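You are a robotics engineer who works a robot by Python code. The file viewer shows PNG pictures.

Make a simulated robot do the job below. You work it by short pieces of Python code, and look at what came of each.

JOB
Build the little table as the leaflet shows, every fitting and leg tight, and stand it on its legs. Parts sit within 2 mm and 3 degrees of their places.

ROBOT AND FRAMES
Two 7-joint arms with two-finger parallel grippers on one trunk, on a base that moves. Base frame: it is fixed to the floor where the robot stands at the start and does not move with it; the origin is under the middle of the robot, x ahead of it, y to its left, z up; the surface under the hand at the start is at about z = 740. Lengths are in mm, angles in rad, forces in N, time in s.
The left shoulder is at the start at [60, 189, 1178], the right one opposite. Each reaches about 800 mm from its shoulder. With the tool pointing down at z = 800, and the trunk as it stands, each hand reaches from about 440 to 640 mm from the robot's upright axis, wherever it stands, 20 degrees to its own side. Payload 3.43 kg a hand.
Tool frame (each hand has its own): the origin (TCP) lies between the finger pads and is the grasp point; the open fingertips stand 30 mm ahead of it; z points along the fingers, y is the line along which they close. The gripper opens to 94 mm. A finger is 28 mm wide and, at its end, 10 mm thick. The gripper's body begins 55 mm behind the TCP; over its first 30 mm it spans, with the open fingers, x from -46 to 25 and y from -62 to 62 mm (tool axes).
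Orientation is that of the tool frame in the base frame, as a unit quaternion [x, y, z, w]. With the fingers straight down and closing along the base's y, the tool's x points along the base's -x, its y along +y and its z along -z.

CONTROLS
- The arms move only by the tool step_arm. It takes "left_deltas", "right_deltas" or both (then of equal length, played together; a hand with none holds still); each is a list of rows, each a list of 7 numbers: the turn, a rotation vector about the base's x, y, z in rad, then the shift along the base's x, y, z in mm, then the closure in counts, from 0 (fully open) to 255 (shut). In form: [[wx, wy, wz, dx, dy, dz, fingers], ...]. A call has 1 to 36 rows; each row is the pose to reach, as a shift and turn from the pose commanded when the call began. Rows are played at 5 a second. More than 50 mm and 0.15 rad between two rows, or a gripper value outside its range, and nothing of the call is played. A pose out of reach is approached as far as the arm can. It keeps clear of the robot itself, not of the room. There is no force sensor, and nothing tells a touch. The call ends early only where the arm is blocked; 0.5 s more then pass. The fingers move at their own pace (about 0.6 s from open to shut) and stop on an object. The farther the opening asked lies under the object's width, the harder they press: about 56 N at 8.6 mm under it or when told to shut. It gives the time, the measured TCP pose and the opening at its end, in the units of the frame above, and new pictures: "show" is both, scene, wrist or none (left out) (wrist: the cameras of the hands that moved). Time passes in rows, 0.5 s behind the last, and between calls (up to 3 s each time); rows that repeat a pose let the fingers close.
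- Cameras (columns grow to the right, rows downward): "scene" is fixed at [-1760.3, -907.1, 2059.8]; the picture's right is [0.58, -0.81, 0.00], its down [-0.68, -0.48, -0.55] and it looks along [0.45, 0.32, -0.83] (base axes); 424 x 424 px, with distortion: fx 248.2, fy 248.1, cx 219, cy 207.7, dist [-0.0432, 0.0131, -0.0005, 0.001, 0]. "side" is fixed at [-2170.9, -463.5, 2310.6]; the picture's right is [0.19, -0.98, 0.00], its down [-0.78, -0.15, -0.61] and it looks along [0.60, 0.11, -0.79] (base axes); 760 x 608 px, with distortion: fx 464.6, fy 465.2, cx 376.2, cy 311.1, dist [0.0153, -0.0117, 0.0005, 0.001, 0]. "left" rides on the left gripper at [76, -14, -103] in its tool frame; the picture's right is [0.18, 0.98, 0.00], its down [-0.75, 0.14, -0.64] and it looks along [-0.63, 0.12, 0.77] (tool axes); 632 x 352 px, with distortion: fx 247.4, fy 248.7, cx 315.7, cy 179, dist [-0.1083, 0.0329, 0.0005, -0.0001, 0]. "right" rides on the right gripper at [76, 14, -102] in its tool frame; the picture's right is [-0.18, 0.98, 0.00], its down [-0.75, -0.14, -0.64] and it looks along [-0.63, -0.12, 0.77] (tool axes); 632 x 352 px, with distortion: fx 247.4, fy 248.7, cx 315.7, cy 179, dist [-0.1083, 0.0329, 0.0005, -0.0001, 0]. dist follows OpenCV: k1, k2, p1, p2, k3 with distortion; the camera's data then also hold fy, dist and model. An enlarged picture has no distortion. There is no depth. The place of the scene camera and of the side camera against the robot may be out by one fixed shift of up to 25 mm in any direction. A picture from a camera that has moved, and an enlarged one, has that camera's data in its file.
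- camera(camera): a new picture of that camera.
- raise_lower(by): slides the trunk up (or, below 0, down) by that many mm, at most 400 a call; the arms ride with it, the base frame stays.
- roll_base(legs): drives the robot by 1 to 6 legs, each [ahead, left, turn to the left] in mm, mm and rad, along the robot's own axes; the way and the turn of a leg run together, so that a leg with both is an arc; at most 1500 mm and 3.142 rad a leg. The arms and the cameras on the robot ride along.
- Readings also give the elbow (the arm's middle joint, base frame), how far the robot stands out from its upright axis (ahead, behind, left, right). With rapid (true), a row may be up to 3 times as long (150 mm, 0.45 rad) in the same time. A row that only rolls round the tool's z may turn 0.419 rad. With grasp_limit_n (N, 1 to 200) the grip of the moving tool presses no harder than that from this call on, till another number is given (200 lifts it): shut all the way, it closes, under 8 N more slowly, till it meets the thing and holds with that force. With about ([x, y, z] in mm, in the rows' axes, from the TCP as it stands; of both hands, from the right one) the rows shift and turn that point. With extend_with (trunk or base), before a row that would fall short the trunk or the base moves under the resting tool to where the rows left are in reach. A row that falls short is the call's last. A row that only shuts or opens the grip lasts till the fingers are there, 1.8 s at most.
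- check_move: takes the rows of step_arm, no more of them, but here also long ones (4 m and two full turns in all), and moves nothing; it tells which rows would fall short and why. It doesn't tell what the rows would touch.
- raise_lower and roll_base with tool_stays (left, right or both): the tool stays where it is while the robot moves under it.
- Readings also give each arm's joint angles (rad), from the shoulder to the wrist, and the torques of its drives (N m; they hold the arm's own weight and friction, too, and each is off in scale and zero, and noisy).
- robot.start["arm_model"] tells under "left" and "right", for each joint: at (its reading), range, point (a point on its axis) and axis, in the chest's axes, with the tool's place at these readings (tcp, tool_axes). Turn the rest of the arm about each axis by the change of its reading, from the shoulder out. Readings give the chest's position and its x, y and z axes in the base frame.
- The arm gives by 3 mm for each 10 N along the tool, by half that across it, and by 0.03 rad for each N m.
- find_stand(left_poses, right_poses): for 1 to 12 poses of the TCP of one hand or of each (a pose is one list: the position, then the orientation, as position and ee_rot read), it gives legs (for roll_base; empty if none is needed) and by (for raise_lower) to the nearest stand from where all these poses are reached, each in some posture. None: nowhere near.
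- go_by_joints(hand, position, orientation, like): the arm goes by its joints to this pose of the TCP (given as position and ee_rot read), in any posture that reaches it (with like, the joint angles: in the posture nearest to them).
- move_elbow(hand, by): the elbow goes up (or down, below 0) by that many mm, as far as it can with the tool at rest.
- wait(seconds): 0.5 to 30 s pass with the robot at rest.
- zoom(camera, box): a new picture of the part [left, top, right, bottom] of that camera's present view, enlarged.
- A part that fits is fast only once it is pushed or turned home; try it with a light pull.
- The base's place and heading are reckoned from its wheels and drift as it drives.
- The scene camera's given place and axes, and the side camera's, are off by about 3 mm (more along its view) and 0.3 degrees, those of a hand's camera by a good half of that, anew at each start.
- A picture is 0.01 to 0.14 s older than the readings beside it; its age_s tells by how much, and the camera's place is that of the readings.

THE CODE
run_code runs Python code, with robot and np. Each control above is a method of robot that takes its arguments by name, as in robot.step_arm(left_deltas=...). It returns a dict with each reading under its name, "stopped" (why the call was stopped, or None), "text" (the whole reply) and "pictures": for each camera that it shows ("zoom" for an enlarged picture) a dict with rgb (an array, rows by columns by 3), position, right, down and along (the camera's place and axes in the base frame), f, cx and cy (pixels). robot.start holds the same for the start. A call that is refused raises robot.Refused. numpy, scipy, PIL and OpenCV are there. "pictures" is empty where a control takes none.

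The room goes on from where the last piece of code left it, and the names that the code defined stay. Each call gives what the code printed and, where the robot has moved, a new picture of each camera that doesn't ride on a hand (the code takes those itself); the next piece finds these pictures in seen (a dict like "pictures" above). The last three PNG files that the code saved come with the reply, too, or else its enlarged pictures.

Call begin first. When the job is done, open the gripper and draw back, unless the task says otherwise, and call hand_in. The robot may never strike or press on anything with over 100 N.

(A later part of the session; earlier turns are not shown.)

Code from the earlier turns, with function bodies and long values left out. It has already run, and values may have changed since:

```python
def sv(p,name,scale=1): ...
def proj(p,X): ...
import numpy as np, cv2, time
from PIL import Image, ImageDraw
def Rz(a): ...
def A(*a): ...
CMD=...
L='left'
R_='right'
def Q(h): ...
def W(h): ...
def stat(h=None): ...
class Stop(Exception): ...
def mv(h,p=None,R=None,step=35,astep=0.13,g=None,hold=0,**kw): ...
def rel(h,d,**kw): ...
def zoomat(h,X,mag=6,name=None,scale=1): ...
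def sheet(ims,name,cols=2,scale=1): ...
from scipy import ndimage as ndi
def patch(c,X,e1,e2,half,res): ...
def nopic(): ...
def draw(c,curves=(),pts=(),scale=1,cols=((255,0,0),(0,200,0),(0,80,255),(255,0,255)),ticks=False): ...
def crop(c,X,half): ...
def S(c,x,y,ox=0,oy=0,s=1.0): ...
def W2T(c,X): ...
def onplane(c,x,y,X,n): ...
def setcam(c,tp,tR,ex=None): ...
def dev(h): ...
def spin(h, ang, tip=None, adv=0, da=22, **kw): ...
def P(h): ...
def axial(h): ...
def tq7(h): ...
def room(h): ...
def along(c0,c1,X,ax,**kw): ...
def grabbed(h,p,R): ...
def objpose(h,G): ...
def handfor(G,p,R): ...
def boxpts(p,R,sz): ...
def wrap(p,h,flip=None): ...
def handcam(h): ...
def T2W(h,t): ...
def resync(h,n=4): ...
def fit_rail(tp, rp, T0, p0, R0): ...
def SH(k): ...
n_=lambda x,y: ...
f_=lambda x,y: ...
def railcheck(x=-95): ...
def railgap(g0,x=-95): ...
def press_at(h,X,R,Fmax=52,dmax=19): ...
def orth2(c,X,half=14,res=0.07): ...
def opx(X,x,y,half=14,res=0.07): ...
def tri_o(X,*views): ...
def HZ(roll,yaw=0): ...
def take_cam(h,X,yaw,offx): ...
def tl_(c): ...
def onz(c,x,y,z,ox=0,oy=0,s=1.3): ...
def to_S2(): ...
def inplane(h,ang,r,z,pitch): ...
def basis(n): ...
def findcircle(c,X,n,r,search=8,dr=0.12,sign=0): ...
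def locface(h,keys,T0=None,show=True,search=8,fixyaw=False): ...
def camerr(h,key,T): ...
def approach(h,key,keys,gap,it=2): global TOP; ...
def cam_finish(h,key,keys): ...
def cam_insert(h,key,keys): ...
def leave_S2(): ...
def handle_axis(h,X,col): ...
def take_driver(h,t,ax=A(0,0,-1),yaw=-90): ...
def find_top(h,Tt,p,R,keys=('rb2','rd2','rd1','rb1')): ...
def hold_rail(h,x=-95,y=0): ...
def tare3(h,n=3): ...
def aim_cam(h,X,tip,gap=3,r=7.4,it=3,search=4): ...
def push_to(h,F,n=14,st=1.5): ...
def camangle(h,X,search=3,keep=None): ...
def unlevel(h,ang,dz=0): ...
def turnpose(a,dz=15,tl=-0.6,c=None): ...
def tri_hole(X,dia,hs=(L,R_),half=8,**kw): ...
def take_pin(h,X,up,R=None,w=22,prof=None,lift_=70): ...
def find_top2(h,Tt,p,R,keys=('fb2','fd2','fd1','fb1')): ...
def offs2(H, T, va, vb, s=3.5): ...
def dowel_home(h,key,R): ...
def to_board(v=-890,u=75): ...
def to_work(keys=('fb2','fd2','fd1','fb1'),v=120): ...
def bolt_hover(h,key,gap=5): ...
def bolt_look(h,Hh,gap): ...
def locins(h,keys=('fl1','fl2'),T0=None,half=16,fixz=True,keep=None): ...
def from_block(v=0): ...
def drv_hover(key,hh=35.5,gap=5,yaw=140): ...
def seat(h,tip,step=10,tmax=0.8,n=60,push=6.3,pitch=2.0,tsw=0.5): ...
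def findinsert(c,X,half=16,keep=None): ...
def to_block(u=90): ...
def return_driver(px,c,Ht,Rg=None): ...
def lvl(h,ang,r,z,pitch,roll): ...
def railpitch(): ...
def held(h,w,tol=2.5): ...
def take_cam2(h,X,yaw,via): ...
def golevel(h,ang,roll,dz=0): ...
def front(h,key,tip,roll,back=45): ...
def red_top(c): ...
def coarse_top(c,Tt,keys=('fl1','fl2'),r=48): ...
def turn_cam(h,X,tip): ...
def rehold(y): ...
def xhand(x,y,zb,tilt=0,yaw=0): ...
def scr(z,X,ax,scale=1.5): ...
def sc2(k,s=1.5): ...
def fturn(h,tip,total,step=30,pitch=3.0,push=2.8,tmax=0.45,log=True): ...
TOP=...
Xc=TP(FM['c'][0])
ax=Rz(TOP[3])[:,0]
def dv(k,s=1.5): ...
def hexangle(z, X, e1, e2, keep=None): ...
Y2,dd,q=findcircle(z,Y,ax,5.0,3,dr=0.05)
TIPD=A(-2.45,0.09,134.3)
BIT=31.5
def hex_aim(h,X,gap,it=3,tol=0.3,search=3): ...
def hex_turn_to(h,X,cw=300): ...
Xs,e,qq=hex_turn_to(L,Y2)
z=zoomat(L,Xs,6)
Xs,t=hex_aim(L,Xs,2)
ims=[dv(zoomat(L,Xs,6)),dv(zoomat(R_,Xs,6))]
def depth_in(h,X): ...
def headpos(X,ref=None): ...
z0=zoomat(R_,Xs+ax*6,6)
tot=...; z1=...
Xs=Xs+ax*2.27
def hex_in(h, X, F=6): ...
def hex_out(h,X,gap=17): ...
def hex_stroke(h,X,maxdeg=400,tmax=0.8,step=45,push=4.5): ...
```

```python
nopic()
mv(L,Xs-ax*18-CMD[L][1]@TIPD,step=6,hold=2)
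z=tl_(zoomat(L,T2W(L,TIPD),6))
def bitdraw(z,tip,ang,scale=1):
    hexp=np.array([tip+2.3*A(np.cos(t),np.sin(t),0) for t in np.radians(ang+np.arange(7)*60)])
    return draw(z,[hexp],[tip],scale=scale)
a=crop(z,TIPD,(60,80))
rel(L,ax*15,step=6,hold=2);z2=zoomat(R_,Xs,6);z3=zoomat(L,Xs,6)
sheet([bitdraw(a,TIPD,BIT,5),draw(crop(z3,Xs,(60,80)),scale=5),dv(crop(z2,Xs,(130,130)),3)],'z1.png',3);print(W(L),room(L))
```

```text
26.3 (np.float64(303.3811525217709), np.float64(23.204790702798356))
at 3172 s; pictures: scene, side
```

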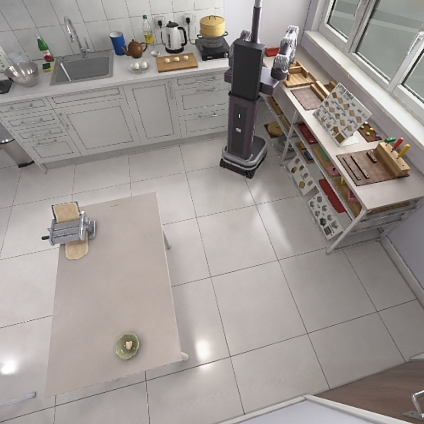

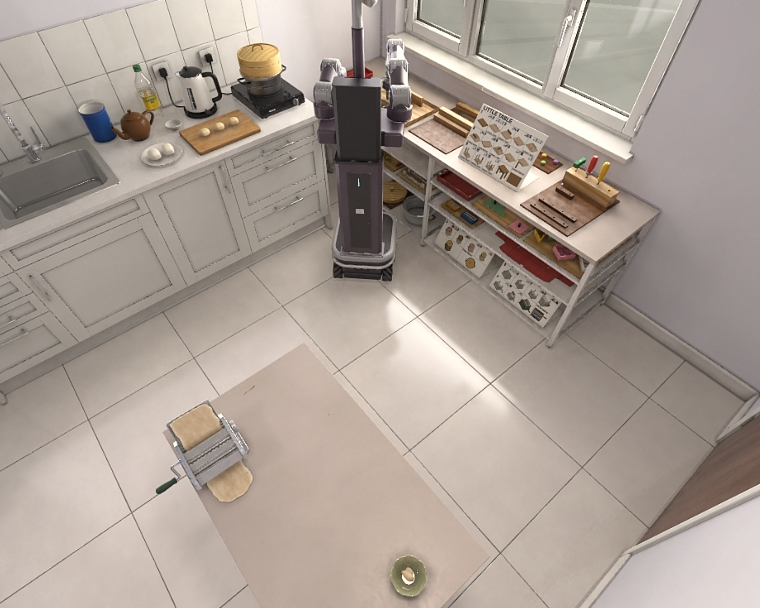

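View /workdir/runs/start0/z1.png

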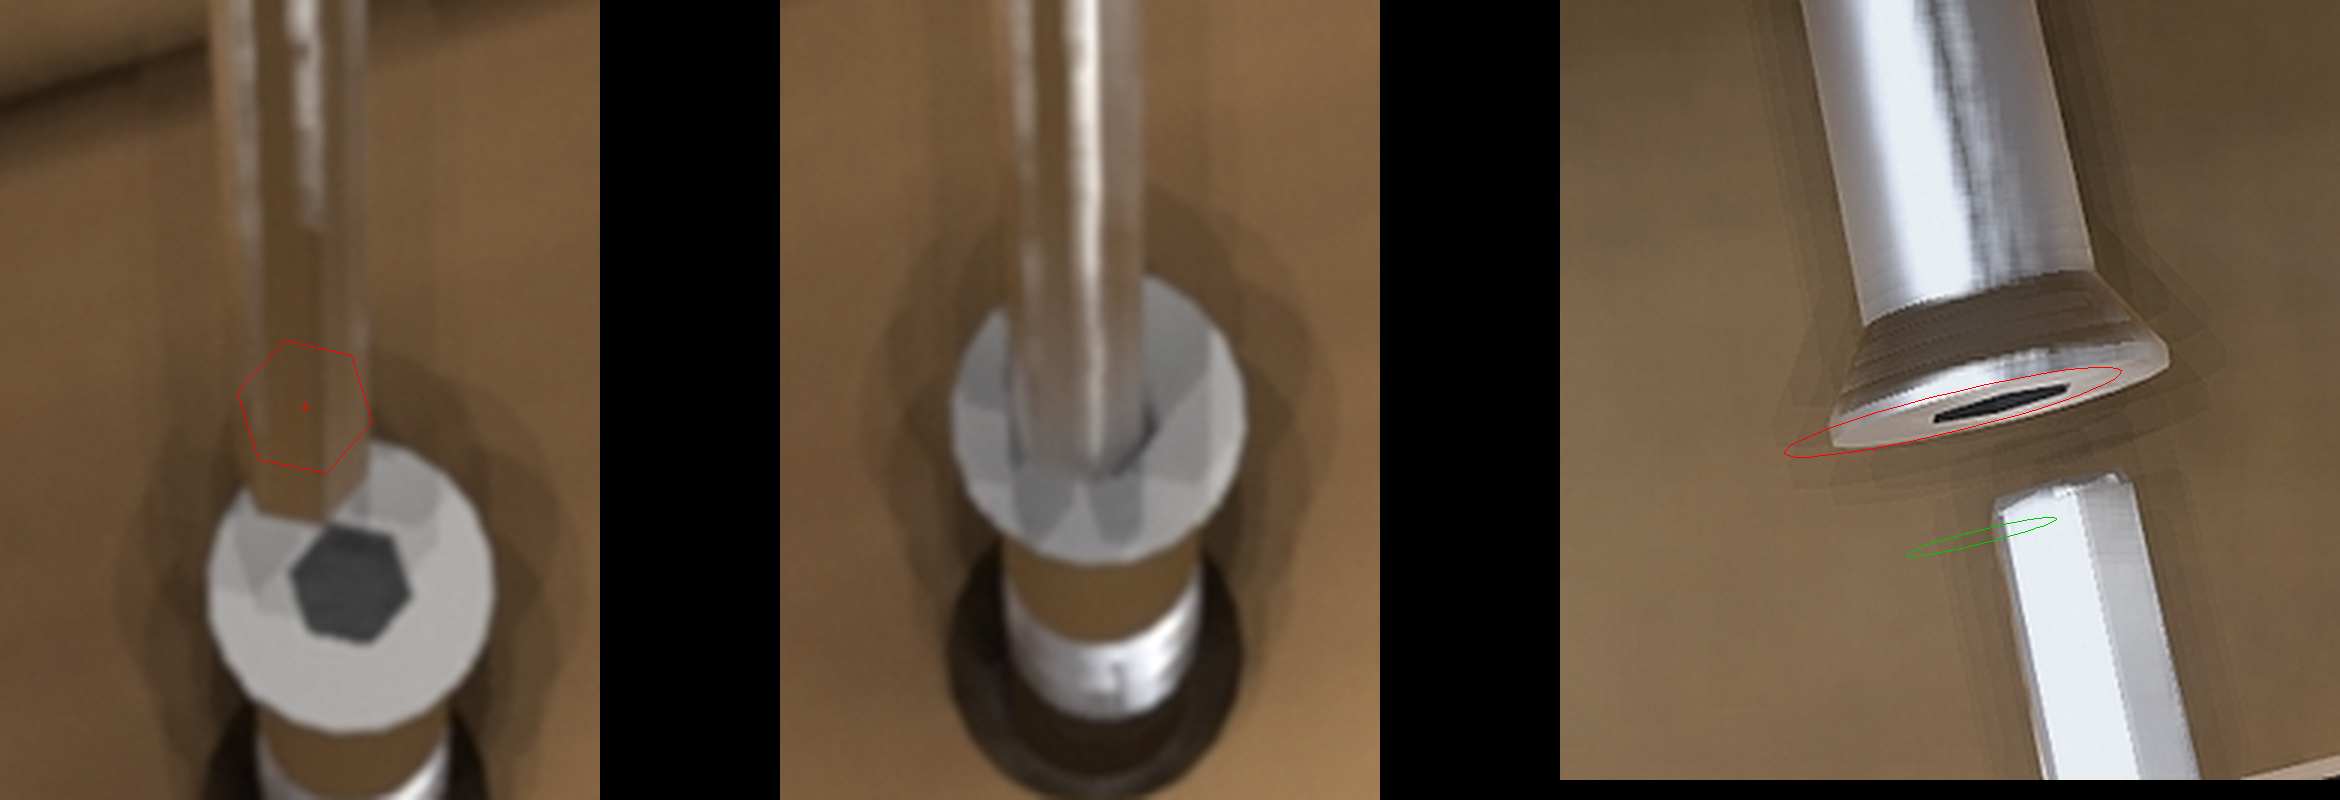

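```python
nopic()
def roll_of(h):
    M=HZ(0,TOP[3]).T@CMD[h][1];return float(np.degrees(np.arctan2(M[1,0],M[0,0])))
ZS=35.5
def rod(z,x0,x1,dmin,dmax,keep=None):
    xs=np.arange(x0,x1,0.1);ys=np.arange(-8,8,0.04);U,V=np.meshgrid(xs,ys,indexing='ij')
    p=proj(z,np.stack([U.ravel(),V.ravel(),np.full(U.size,ZS)],1)).reshape(len(xs),len(ys),2).astype(np.float32)
    im=cv2.remap(z['rgb'],p[...,0],p[...,1],cv2.INTER_LINEAR,borderMode=cv2.BORDER_REPLICATE);pr=im.astype(float).mean(0)
    g=np.abs(ndi.gaussian_filter1d(np.log(pr+10),2,axis=0,order=1)).sum(1)
    ch=np.abs((pr[:,0]-pr[:,2])/(pr.sum(1)+30)-np.median(np.r_[((pr[:,0]-pr[:,2])/(pr.sum(1)+30))[:60],((pr[:,0]-pr[:,2])/(pr.sum(1)+30))[-60:]]))
    best=None
    for w in range(int(dmin/.04),int(dmax/.04)+1):
        cs=np.r_[0,np.cumsum(ch)];i=np.arange(12,len(ys)-w-12)
        sc=np.sqrt(g[i]*g[i+w])*((cs[i+w]-cs[i])/w+.002)/((cs[i-3]-cs[i-12]+cs[i+w+12]-cs[i+w+3])/18+.02);k=sc.argmax()
        if best is None or sc[k]>best[0]: best=(sc[k],ys[i[k]],ys[i[k]+w])
    if keep is not None:
        im=im.copy()
        for y in best[1:]: im[:12,int((y+8)/.04+.5)]=(255,0,0)
        keep.append(cv2.resize(im,None,fx=1,fy=2.5))
    return (best[1]+best[2])/2,best[2]-best[1]
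def xr(X): return float(((X-CMD[R_][0])@CMD[R_][1])[0])
kp=[];rel(L,-ax*2,hold=1);spin(L,-90-roll_of(L),TIPD);Xs,t=hex_aim(L,Xs,3,it=2,tol=0.8)
z=tl_(zoomat(R_,Xs,6));xh=xr(Xs)
YS=rod(z,xh-9,xh-4,6.6,7.4,kp);b=rod(z,xh+5,xh+9,3.9,4.7,kp);print(YS,b,xh,roll_of(L))
zl=zoomat(L,Xs,6);Y,d,q=findcircle(zl,Xs,ax,5,3,dr=0.05);th=W2T(zl,Y)
dl=Q(L).T@(Q(R_)[:,1]*(b[0]-YS[0]));print(th,dl,'tip x',th[0]+dl[0]+(TIPD[2]-th[2])*0)
sheet(kp+[z['rgb']],'z1.png',3)
```

```text
(np.float64(-0.07999999999999297), np.float64(7.040000000000006)) (np.float64(-1.8999999999999946), np.float64(4.280000000000004)) 59.200229270264046 -90.00000000000001
[ -2.55   0.58 137.3 ] [ 1.82 -0.01 -0.01] tip x -0.732838082635157
at 3176 s; pictures: scene, side, z1.png
```

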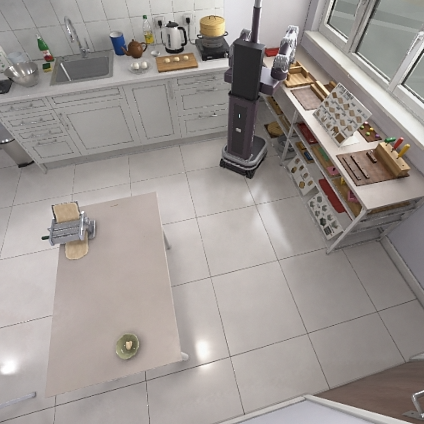

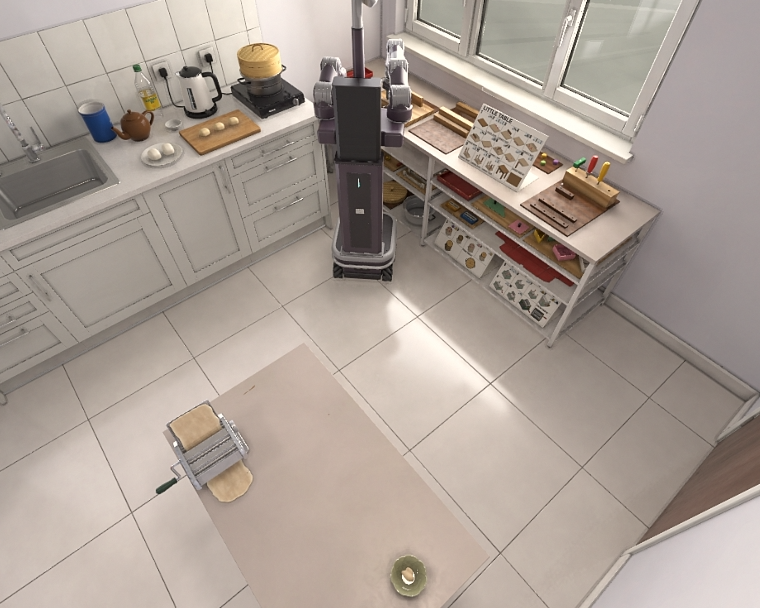

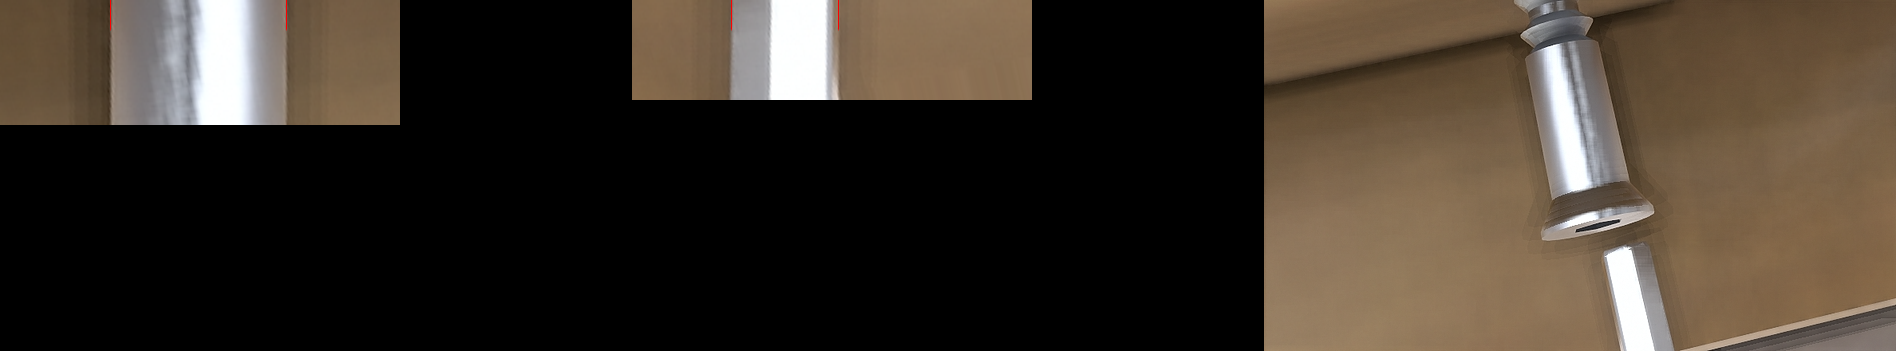

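```python
nopic()
TIPD[0]=-0.73;YS0=YS[0]
def tipcal(h,X):
    global YS0
    X,t=hex_aim(h,X,3,it=1,tol=0.8)
    z=tl_(zoomat(R_,X,6));xh=xr(X)
    if (Xc-X)@ax>11: YS0=rod(z,xh-9,xh-4.5,6.6,7.4)[0]
    b=rod(z,xh+5.5,xh+9.5,3.9,4.7)
    zl=zoomat(h,X,6);Y,d,q=findcircle(zl,X,ax,5,3,dr=0.05);th=W2T(zl,Y)
    dl=Q(h).T@(Q(R_)[:,1]*(b[0]-YS0));TIPD[0]=th[0]+dl[0];return Y
def hex_in(h,X,F=6,upd=False):
    global BIT
    z=zoomat(h,X,6);X,d,q=findcircle(z,X,ax,5.0,3,dr=0.05);an,qq=hexangle(z,X,Q(h)[:,0],Q(h)[:,1])
    e=(an-BIT+30)%60-30;e0=e;r=room(h)[0]
    if upd and abs(e0-2.5)>4.5: print('bit turned in the hand',e0);BIT=(BIT+e0-2.5)%60;e=2.5
    while r-e+60<=324: e-=60
    while r-e>324: e+=60
    tr=roll_of(h)+e
    for k in range(3):
        spin(h,-90-roll_of(h) if abs(roll_of(h))<175 and k==0 else -90-tr,TIPD);X=tipcal(h,X);spin(h,tr+90,TIPD)
        X,t=hex_aim(h,X,2,it=4,tol=0.35);tare3(h,2)
        for i in range(8):
            rel(h,ax*1.4,hold=1);a=axial(h)
            if a[0]>F or a[1]>F*0.5+1: break
        dp=depth_in(h,X)
        if dp[0]>1.0 and abs(dp[1])<0.5:
            print('in',dp,'try',k,'e %.1f tipx %.2f out %.1f w %.1f'%(e0,TIPD[0],(Xc-X)@ax,W(h)));return X
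        print('retry',dp,t,np.round(a,1),TIPD);rel(h,-ax*(a[1]+6),hold=1)
    raise Stop('bit does not enter')
mv(L,Xs-ax*18-CMD[L][1]@TIPD,step=6,hold=2)
for n in range(4):
    if n: hex_out(L,Xs,18)
    Xs=hex_in(L,Xs)
    Xs,tot,adv,t=hex_stroke(L,Xs,tmax=1.1)
    if abs(adv-3*tot/360)>0.6 or t>1.1: break
sheet([dv(zoomat(L,Xs,6)),dv(zoomat(R_,Xs+ax*8,4))],'z1.png',2);stat()
```

```text
in (2.4, -0.2) try 0 e -3.7 tipx -0.63 out 21.2 w 26.3
stroke 305 adv 3.07 (2.55) q0.96 [0.58, 0.53, 0.55, 0.62, 0.63, 0.59, 0.68] [7.9 3.8]
in (2.8, -0.2) try 0 e -4.2 tipx -0.41 out 18.1 w 26.3
stroke 306 adv 3.35 (2.55) q0.96 [0.54, 0.66, 0.61, 0.67, 0.76, 0.81, 0.71] [8.  4.9]
left p [290.96 361.14 802.4 ] err [-4.82 -2.37  0.77] rerr [-1.23  0.35  0.43] w 26.3 q [-0.11  0.99  1.23  1.07 -0.67 -1.68 -2.71]
right p [478.44 364.74 834.2 ] err [ 0.38  1.51 -2.7 ] rerr [ 0.64 -0.36 -0.08] w 17.0 q [-0.15  1.09  0.09  1.19  0.01  0.75  0.93]
base [-2.28 33.75  0.8 ] chest z 1112.2 t 3225.3
at 3225 s; pictures: scene, side, z1.png
```

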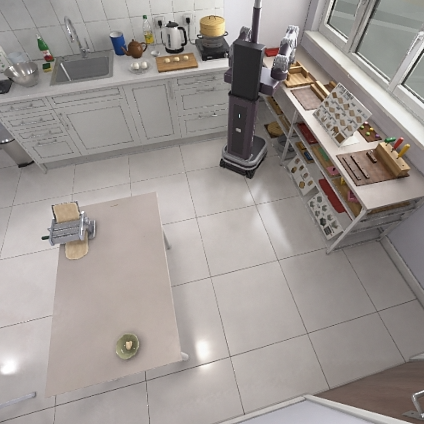

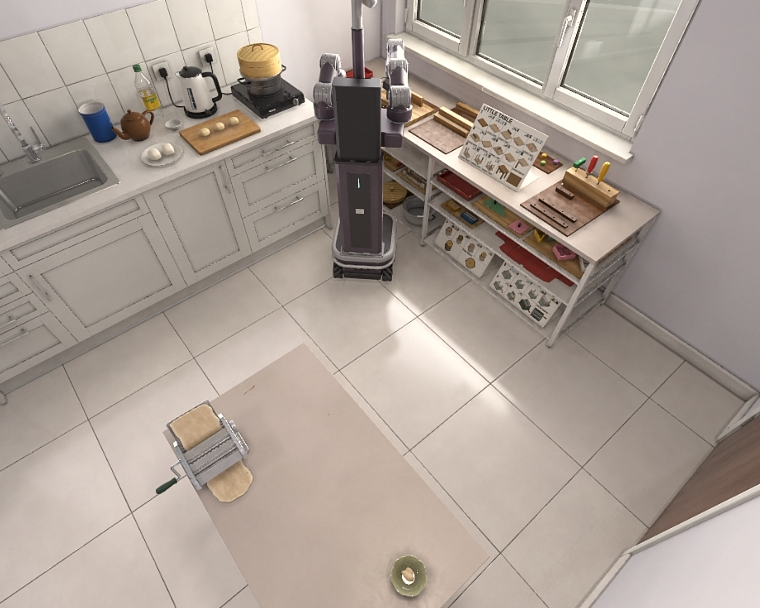

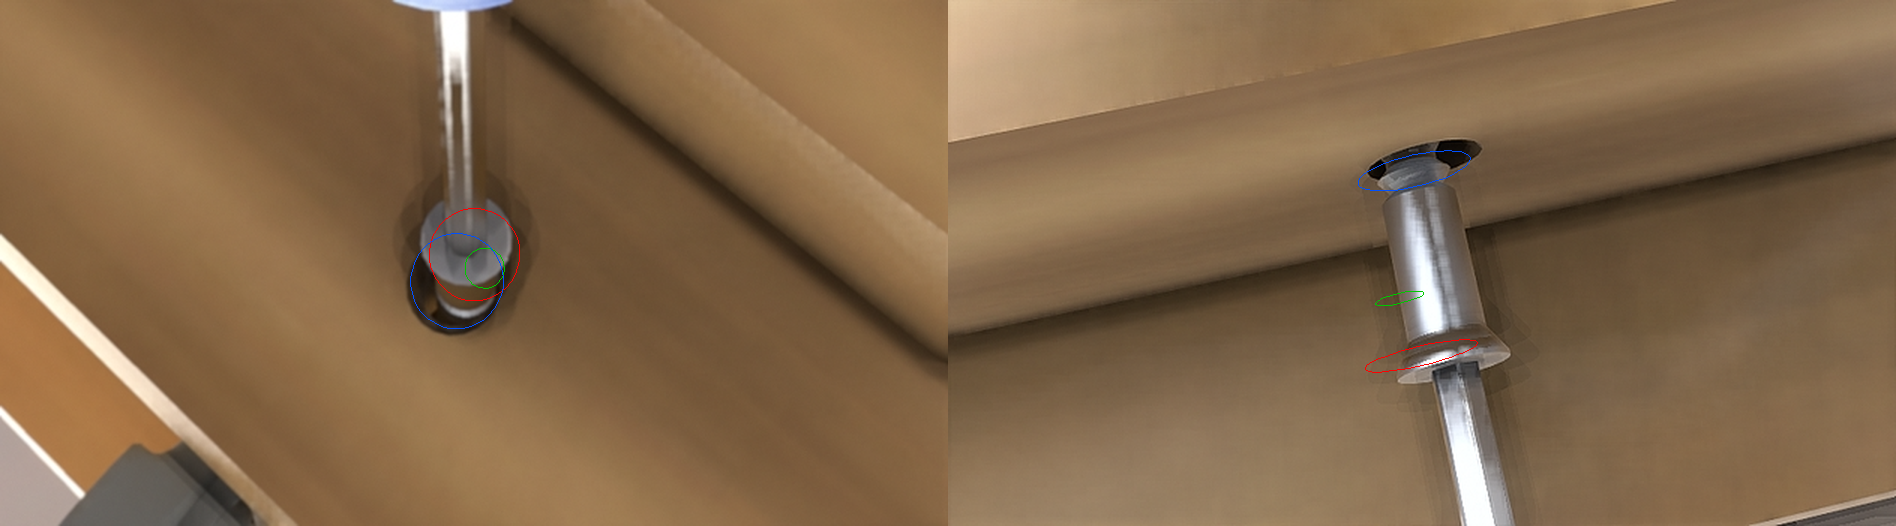

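```python
nopic()
Xs=Xs-ax*1.4
hex_out(L,Xs,18)
z=tl_(zoomat(R_,Xc-ax*7,6))
im,ok,s=patch(z,A(xr(Xc)+7,0,ZS),A(0,-1,0),A(1,0,0),14,0.035)
I=Image.fromarray(im);dd=ImageDraw.Draw(I)
for k in range(-14,15): dd.line([(k+14)/.035,0,(k+14)/.035,10 if k else 40],fill=(255,255,0));dd.line([0,(k+14)/.035,10 if k+7 else 40,(k+14)/.035],fill=(255,255,0))
sv(dict(rgb=np.array(I)),'z1.png');print(xr(Xc),xr(Xs),dev(R_))
```

```text
37.99999999999997 54.18509341309646 [-0.05  1.24 -2.9 ]
at 3228 s; pictures: scene, side, z1.png
```

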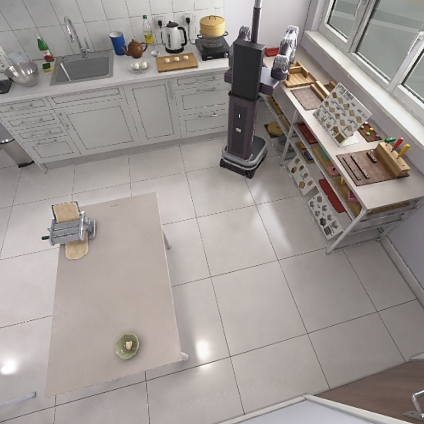

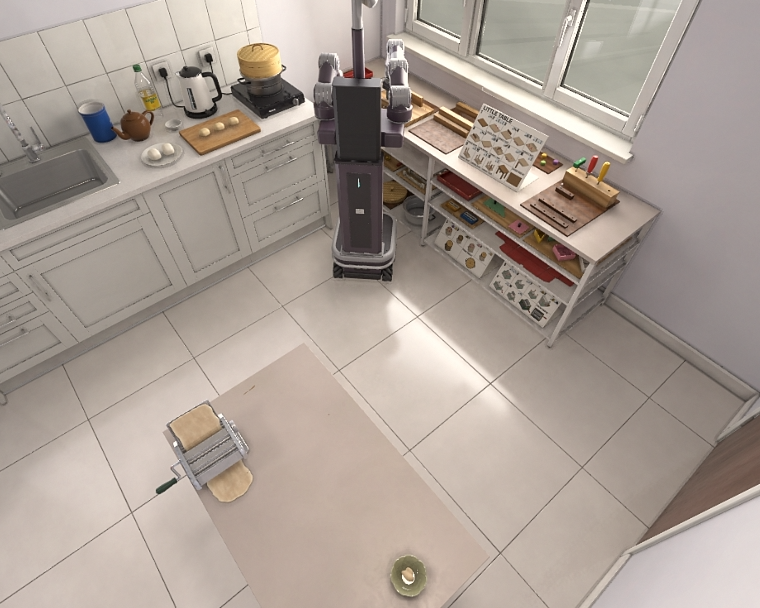

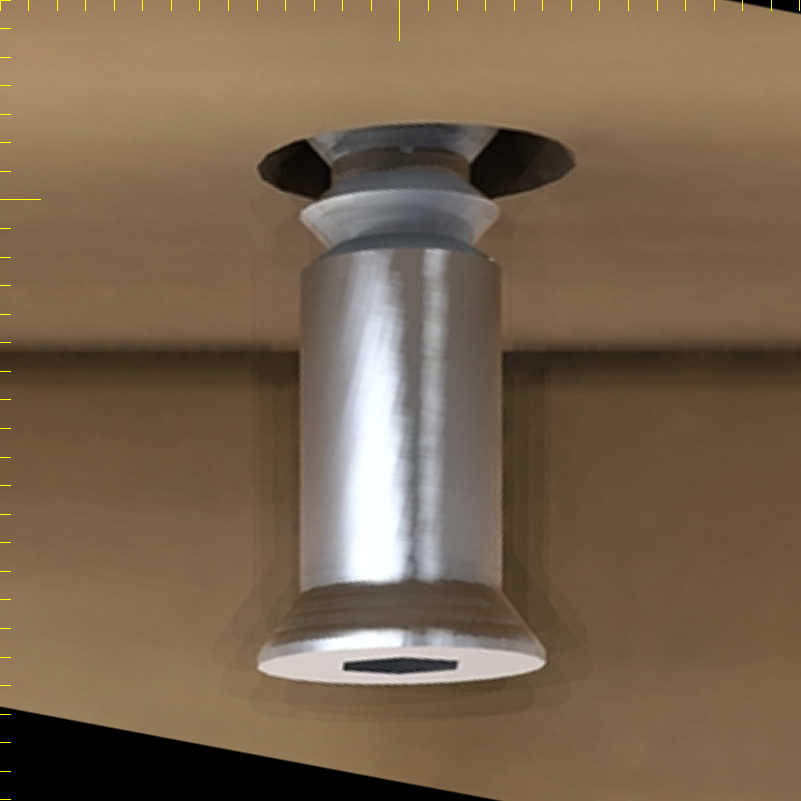

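```python
nopic()
Xc=Xc+ax*1.2;rel(R_,Rz(TOP[3])@A(0,-0.7,0),hold=2);Xs=Xs+Rz(TOP[3])@A(0,-0.6,0)
def topview():
    z=tl_(zoomat(R_,Xc-ax*5,6));im,ok,s=patch(z,A(xr(Xc)+7,0,ZS),A(0,-1,0),A(1,0,0),14,0.06)
    I=Image.fromarray(im);dd=ImageDraw.Draw(I)
    for k in range(-14,15): dd.line([(k+14)/.06,0,(k+14)/.06,6 if k else 25],fill=(255,255,0));dd.line([0,(k+14)/.06,6 if k+7 else 25,(k+14)/.06],fill=(255,255,0))
    y=(xr(Xs)-xr(Xc)+7)/.06;dd.line([0,y,25,y],fill=(255,0,0));return np.array(I)
ims=[topview()]
for n in range(3):
    Xs=hex_in(L,Xs)
    X2,tot,adv,t=hex_stroke(L,Xs,tmax=1.25);Xs=Xs+ax*3*tot/360
    hex_out(L,Xs,18);ims.append(topview())
    if abs(adv-3*tot/360)>1.0 or t>1.25: break
sheet(ims,'z1.png',4);stat()
```

```text
in (3.8, -0.3) try 0 e -4.8 tipx -0.02 out 17.4 w 26.3
stroke 307 adv 3.90 (2.56) q0.93 [0.78, 0.73, 0.78, 0.71, 0.82, 0.84, 0.89] [9.5 4.6]
left p [273.56 357.73 801.4 ] err [-0.58 -3.94 -0.39] rerr [ 0.16  0.09 -0.31] w 26.3 q [-0.06  0.97  1.28  1.06 -0.73 -1.7  -2.73]
right p [478.91 363.39 833.9 ] err [ 0.84  0.86 -3.  ] rerr [-0.17 -0.19 -0.08] w 17.0 q [-0.15  1.1   0.09  1.19 -0.01  0.77  0.94]
base [-2.28 33.75  0.8 ] chest z 1112.8 t 3258.7
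at 3259 s; pictures: scene, side, z1.png
```

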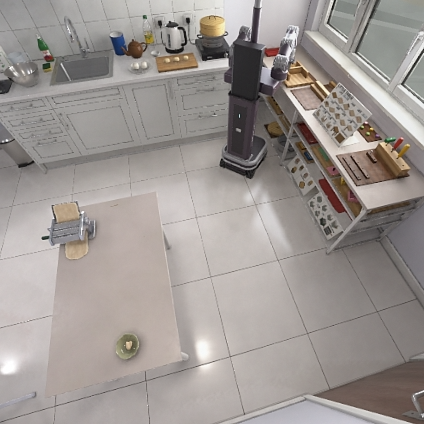

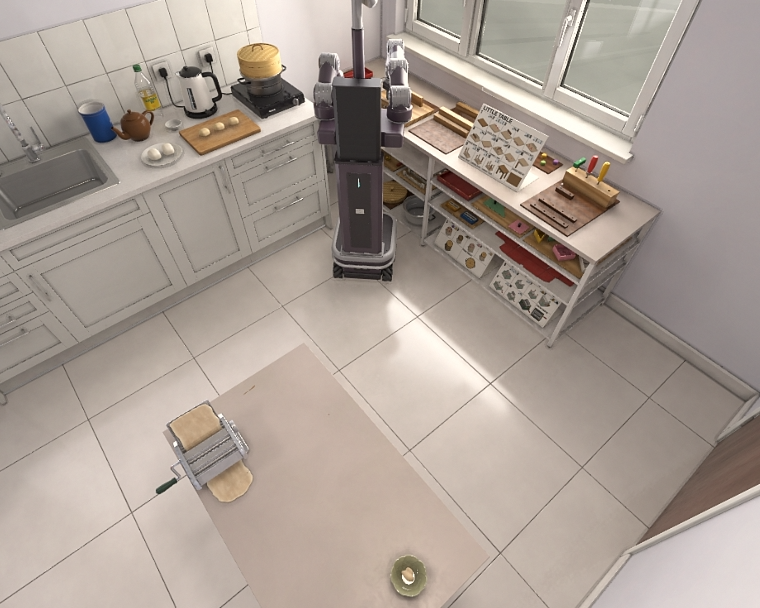

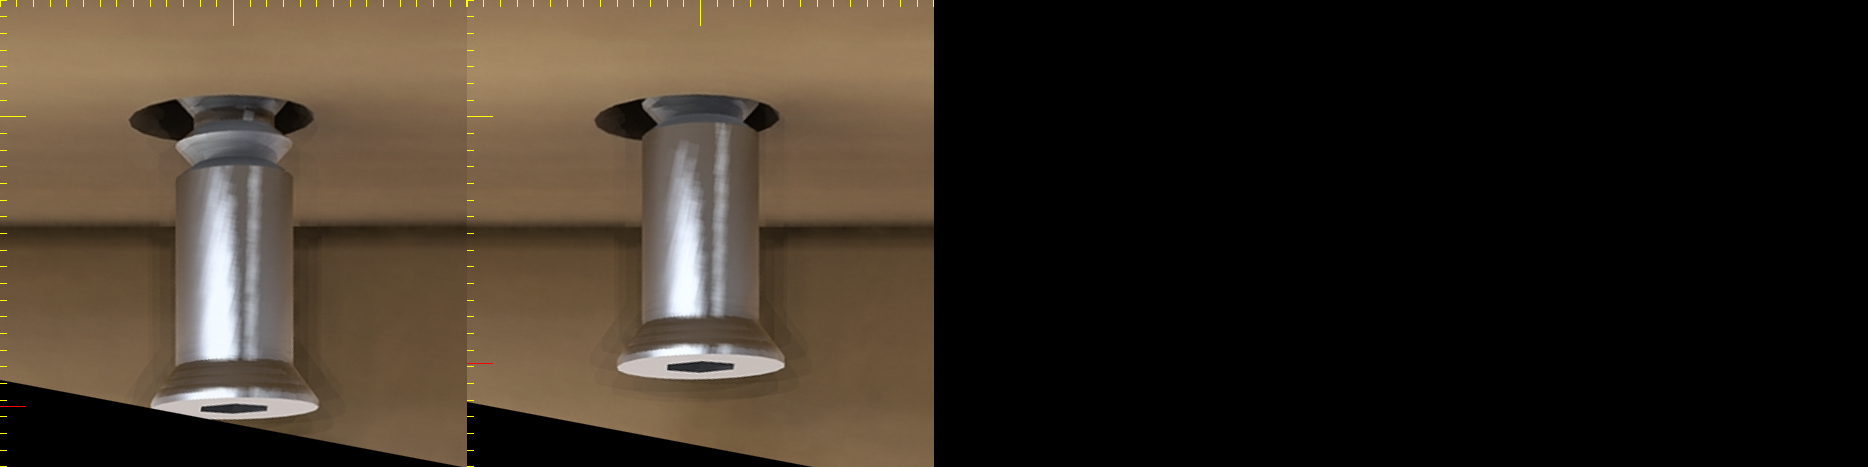

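```python
nopic()
rel(R_,Rz(TOP[3])@A(0,0.35,0),hold=2);ims=[topview()]
def hex_stroke(h,X,maxdeg=400,tmax=0.8,step=45,push=4.5):
    tot=0;ts=[]
    while room(h)[0]>9 and tot<maxdeg-1:
        st=min(step,room(h)[0]-7,maxdeg-tot);a=axial(h);spin(h,st,TIPD,3*st/360+np.clip(0.25*(push-a[1]),-0.5,0.5),dev=20);tot+=st;ts.append(round(tq7(h),2))
        if ts[-1]>tmax: break
    print('stroke %d'%tot,ts,np.round(axial(h),1),'w',W(h))
    return X+ax*3*tot/360,tot,ts[-1]
for n in range(3):
    Xs=hex_in(L,Xs)
    Xs,tot,t=hex_stroke(L,Xs,tmax=1.35)
    hex_out(L,Xs,18);ims.append(topview())
    if t>1.35: break
sheet(ims,'z1.png',4);stat()
```

```text
in (3.6, -0.2) try 0 e -5.1 tipx 0.19 out 14.8 w 26.3
stroke 308 [0.77, 0.88, 0.88, 0.91, 0.96, 1.0, 0.94] [6.9 4.9] w 26.3
in (2.8, -0.2) try 0 e -4.7 tipx 0.05 out 12.3 w 26.3
stroke 306 [0.99, 0.95, 0.97, 0.96, 1.09, 1.08, 1.08] [9.3 5.1] w 26.3
retry (-6.0, 0.4) [-0.19 -0.15 -1.14] [8.9 2.6] [  0.53   0.09 134.3 ]
in (2.8, -0.2) try 1 e -6.3 tipx 0.34 out 9.7 w 26.5
stroke 309 [1.07, 1.09, 1.09, 1.04, 1.21, 1.15, 1.15] [8.8 2.5] w 26.7
left p [281.67 356.37 799.1 ] err [-0.2  -3.94 -1.96] rerr [-0.16  0.01 -0.09] w 26.7 q [-0.09  0.97  1.27  1.07 -0.7  -1.7  -2.74]
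right p [477.74 364.75 834.6 ] err [-0.33  1.87 -2.3 ] rerr [-0.12 -0.3  -0.3 ] w 17.0 q [-0.15  1.1   0.09  1.19 -0.01  0.77  0.94]
base [-2.28 33.75  0.8 ] chest z 1110.7 t 3363.0
at 3363 s; pictures: scene, side, z1.png
```

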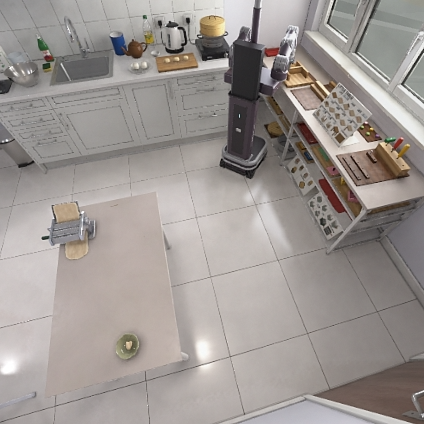

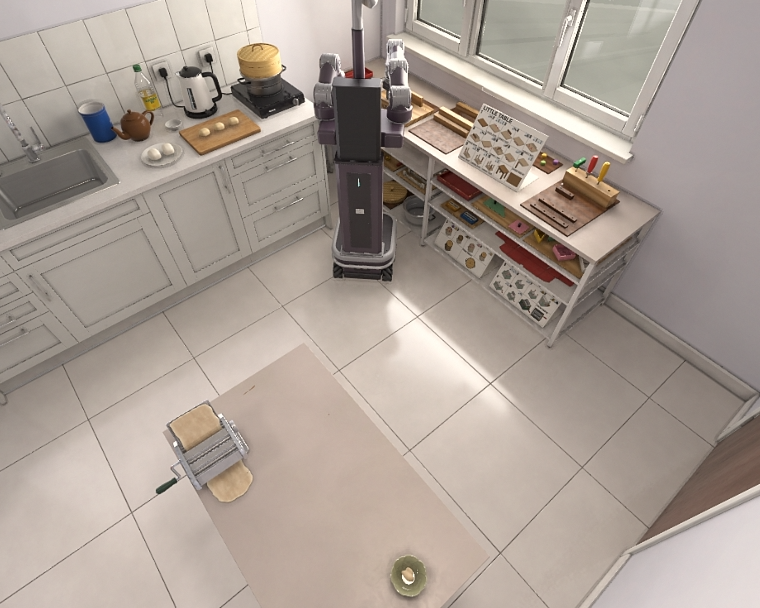

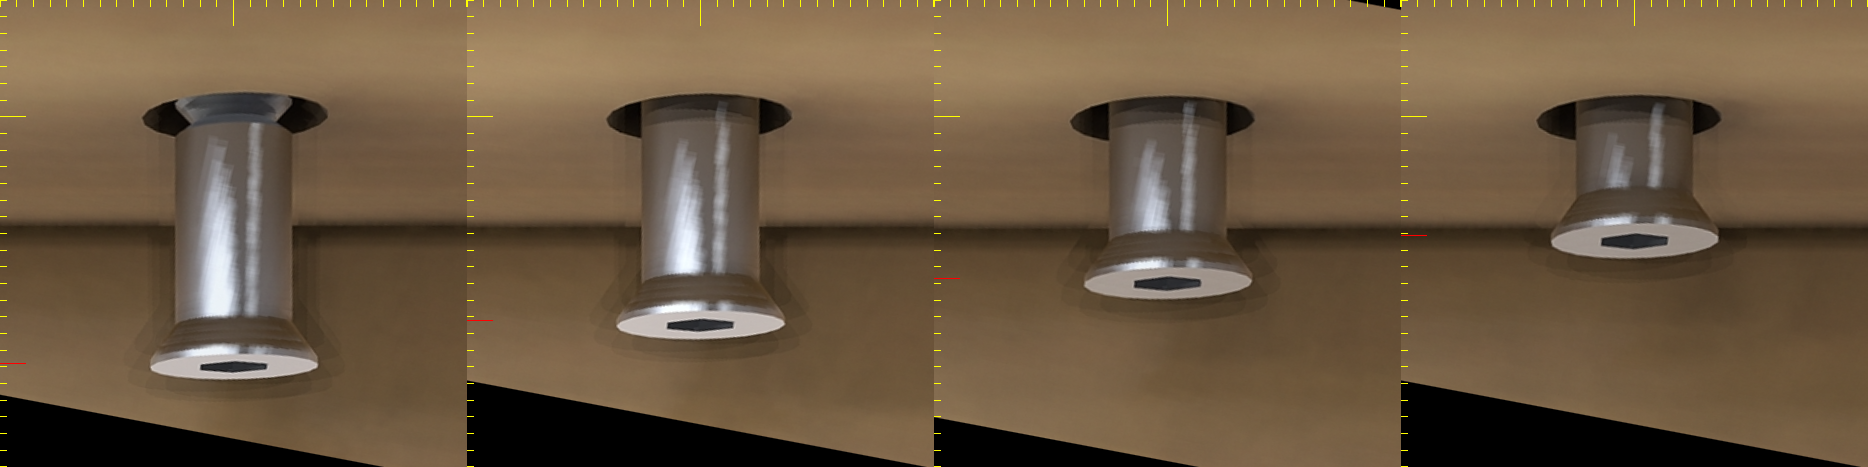

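```python
nopic()
Xs=Xs-ax*0.3
def hex_aim(h,X,gap,it=3,tol=0.3,search=3):
    for i in range(it):
        z=zoomat(h,X,6);z=setcam(z,CMD[h][0],z['tR']);Y,d,q=findcircle(z,X,ax,5.0,search+(2 if i==0 else 0),dr=0.05);t=W2T(z,Y)-TIPD
        if q<0.45: raise Stop('head not found %.2f'%q)
        X=Y
        if np.hypot(t[0],t[1])<tol and abs(t[2]-gap)<1: break
        rel(h,CMD[h][1]@(t-A(0,0,gap)),step=5,hold=2)
    return X,t
ims=[]
for n in range(2):
    Xs=hex_in(L,Xs)
    Xs,tot,t=hex_stroke(L,Xs,tmax=1.6,step=30)
    hex_out(L,Xs,18);ims.append(topview())
    if t>1.6 or W(L)>27.3: break
z=zoomat(L,Xs,6);print(hexangle(z,findcircle(z,Xs,ax,5,4,dr=.05)[0],Q(L)[:,0],Q(L)[:,1]),BIT)
sheet(ims+[bitdraw(crop(tl_(z),TIPD,(70,70)),TIPD,BIT,3.3)],'z1.png',3);stat()
```

```text
in (1.1, -0.1) try 0 e -6.5 tipx 0.05 out 7.4 w 26.7
stroke 309 [1.17, 1.17, 1.15, 1.17, 1.24, 1.25, 1.24, 1.28, 1.3, 1.27, 1.29] [7.8 4.7] w 26.7
retry (-0.5, 0.1) [ 0.46 -0.51  2.  ] [7.9 4. ] [ -0.51   0.09 134.3 ]
retry (-3.2, 0.0) [-0.5  -0.47  2.  ] [8.  4.3] [ -2.29   0.09 134.3 ]
retry (-2.0, 0.6) [ 0.14 -0.11  2.01] [6.9 3.1] [ -2.31   0.09 134.3 ]
Traceback (most recent call last):
  File "code284", line 13, in <module>
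    Xs=hex_in(L,Xs)
  File "code280", line 29, in hex_in
    raise Stop('bit does not enter')
Stop: bit does not enter
at 3431 s; pictures: scene, side
```

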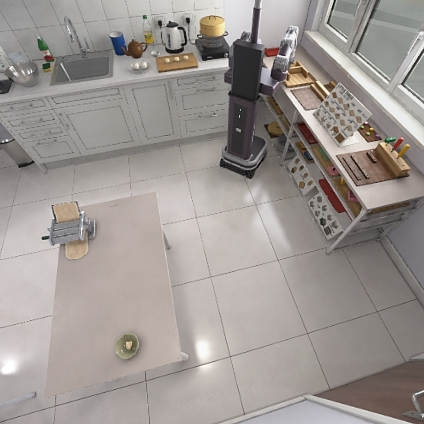

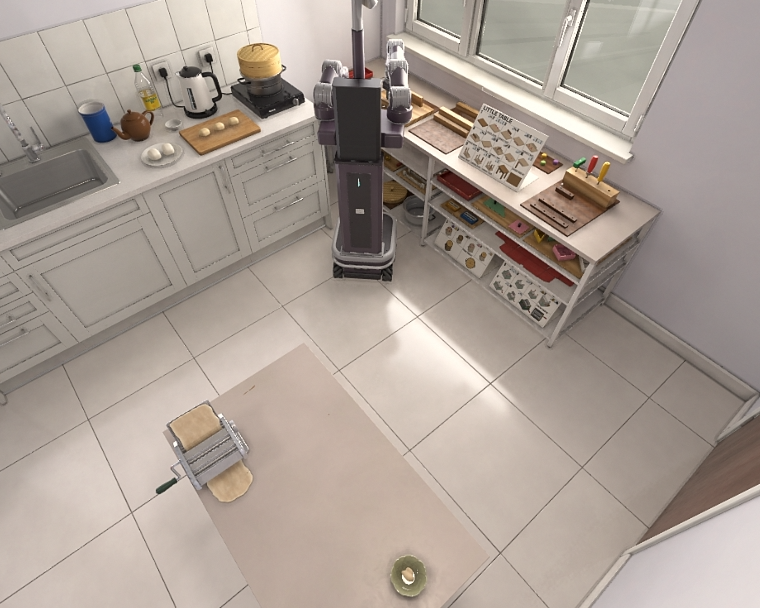

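```python
nopic()
mv(L,Xs-ax*20-CMD[L][1]@TIPD,step=6,hold=2)
zw=zoomat(L,T2W(L,TIPD),6);z=tl_(zw);a=crop(z,TIPD,(60,70))
Y,d,q=findcircle(zw,Xs,ax,5,5,dr=.05);print(Y-Xs,d,q,hexangle(zw,Y,Q(L)[:,0],Q(L)[:,1]),BIT,W(L),room(L),roll_of(L))
rel(L,ax*15,step=6,hold=2);kp=[];z2=tl_(zoomat(R_,Xs,6));print(rod(z2,xr(Xs)+7.5,xr(Xs)+11.5,3.9,4.7,kp),YS0)
sheet([bitdraw(a,TIPD,BIT,5),topview(),kp[0]],'z1.png',3)
```

```text
[ 0.07 -4.32 -1.01] 10.248507527621538 1.1132407313504082 (np.float32(31.879004), np.float32(0.7104755)) 31.5 26.7 (np.float64(306.1886457179119), np.float64(20.3972975066573)) -156.190536793704
(np.float64(-3.659999999999996), np.float64(3.8800000000000034)) -0.05999999999999295
at 3433 s; pictures: scene, side, z1.png
```

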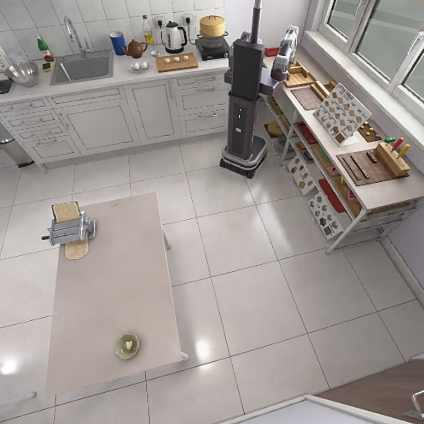

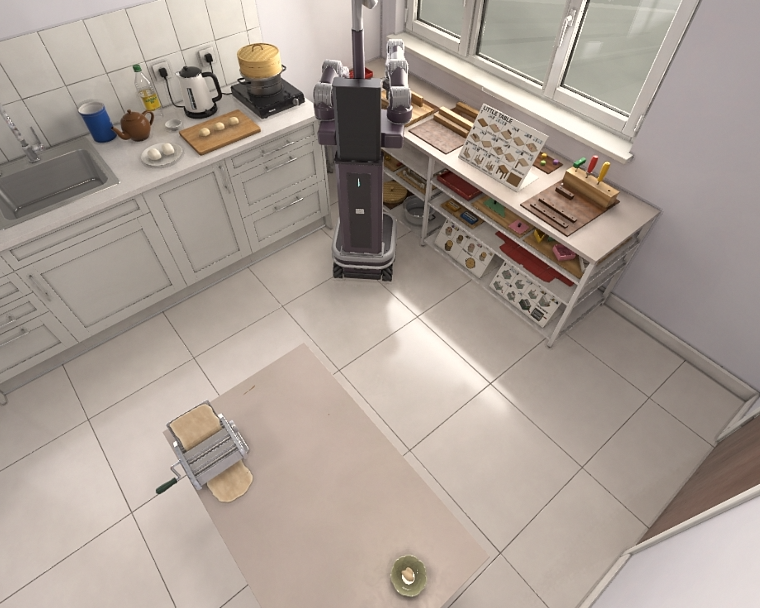

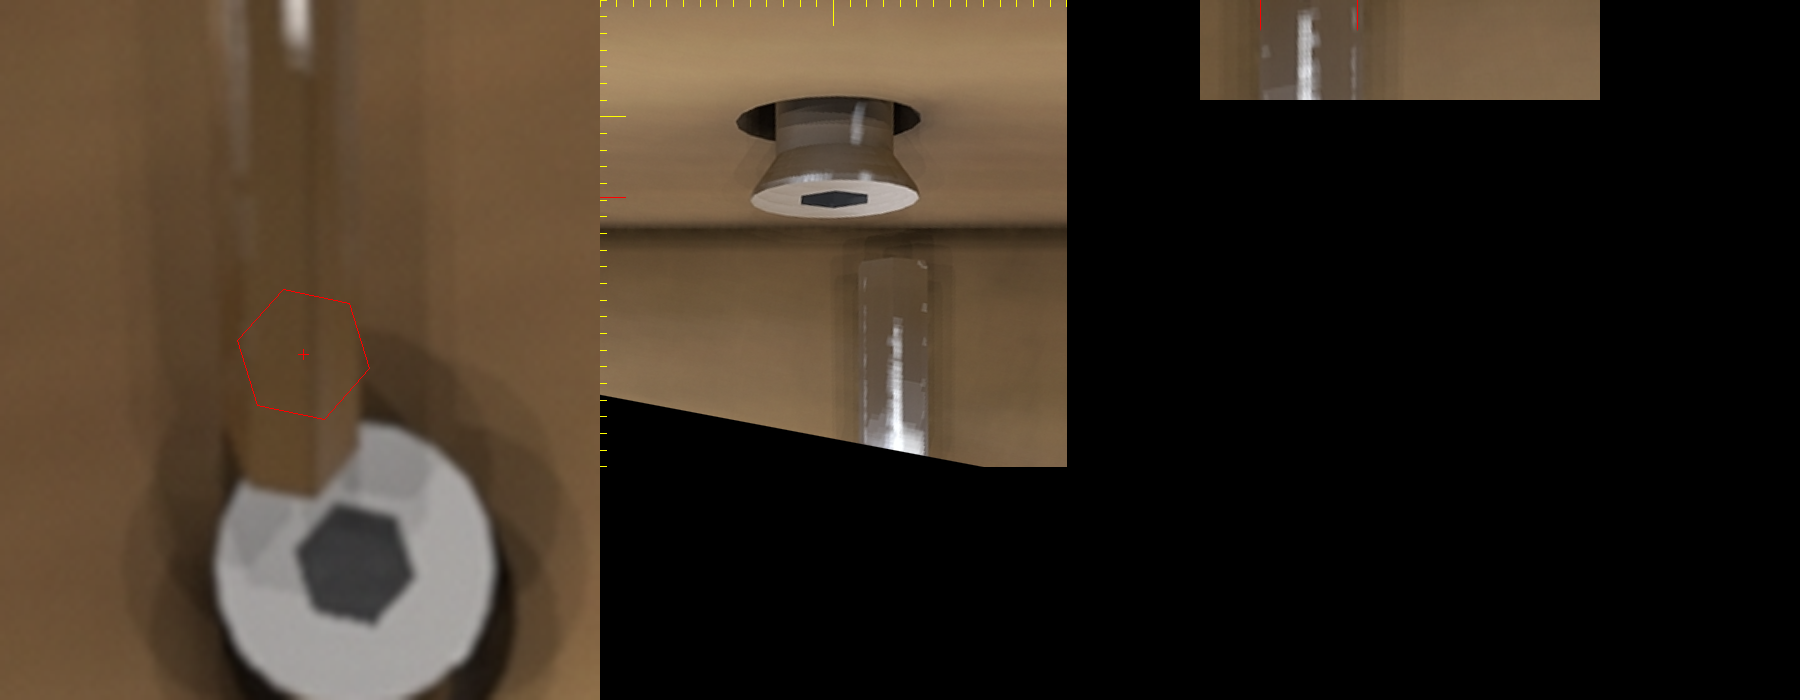

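```python
nopic()
v1=onplane(a,*S(a,315,497,0,0,5)[1:],TIPD,A(0,0,1));v0=onplane(a,*S(a,324,419,0,0,5)[1:],TIPD,A(0,0,1));TIPD=TIPD+(v1-v0);print(TIPD)
def hex_in(h,X,F=6,cw=324):
    z=zoomat(h,X,6);X,d,q=findcircle(z,X,ax,5.0,5,dr=0.05);an,qq=hexangle(z,X,Q(h)[:,0],Q(h)[:,1])
    e=(an-BIT+30)%60-30;e0=e;r=room(h)[0]
    while r-e+60<=cw: e-=60
    while r-e>cw: e+=60
    spin(h,e,TIPD);x0=TIPD[0]
    for k,dx in enumerate((0,0,0.6,-0.6)):
        TIPD[0]=x0+dx
        X,t=hex_aim(h,X,4,it=1);X,t=hex_aim(h,X,2,it=5,tol=0.35);tare3(h,2)
        for i in range(8):
            rel(h,ax*1.4,hold=1);a=axial(h)
            if a[0]>F or a[1]>F*0.5+1.5: break
        dp=depth_in(h,X)
        if dp[0]>1.0 and abs(dp[1])<0.5:
            print('in',dp,'try',k,'e %.1f tipx %.2f out %.1f w %.1f'%(e0,TIPD[0],(Xc-X)@ax,W(h)));return X
        print('retry',dp,t,np.round(a,1),TIPD);rel(h,-ax*(a[1]+6),hold=1)
    TIPD[0]=x0;raise Stop('bit does not enter')
rel(L,-ax*15,step=6,hold=2);Xs=Y
Xs=hex_in(L,Xs)
Xs,tot,t=hex_stroke(L,Xs,tmax=1.6,step=30);print(depth_in(L,Xs))
hex_out(L,Xs,20)
zw=zoomat(L,T2W(L,TIPD),6);z=tl_(zw);a=crop(z,TIPD,(60,70))
sheet([bitdraw(a,TIPD,BIT,5),topview()],'z1.png',2);stat()
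```

```text
[  0.26  -0.09 134.3 ]
in (2.0, 0.0) try 0 e 0.5 tipx 0.26 out 4.8 w 26.7
stroke 310 [1.3, 1.29, 1.31, 1.26, 1.35, 1.35, 1.35, 1.44, 1.44, 1.4, 1.43] [7.  4.1] w 26.5
(1.7, 0.2)
left p [284.32 361.69 801.3 ] err [-0.34 -3.85  0.66] rerr [ 0.12  0.08 -0.11] w 26.5 q [-0.09  0.96  1.27  1.05 -0.7  -1.68 -2.75]
right p [477.72 363.9  835.  ] err [-0.35  1.03 -1.9 ] rerr [-0.06 -0.15  0.02] w 17.0 q [-0.15  1.09  0.09  1.19 -0.01  0.77  0.94]
base [-2.35 33.68  0.8 ] chest z 1109.0 t 3456.3
at 3456 s; pictures: scene, side, z1.png
```

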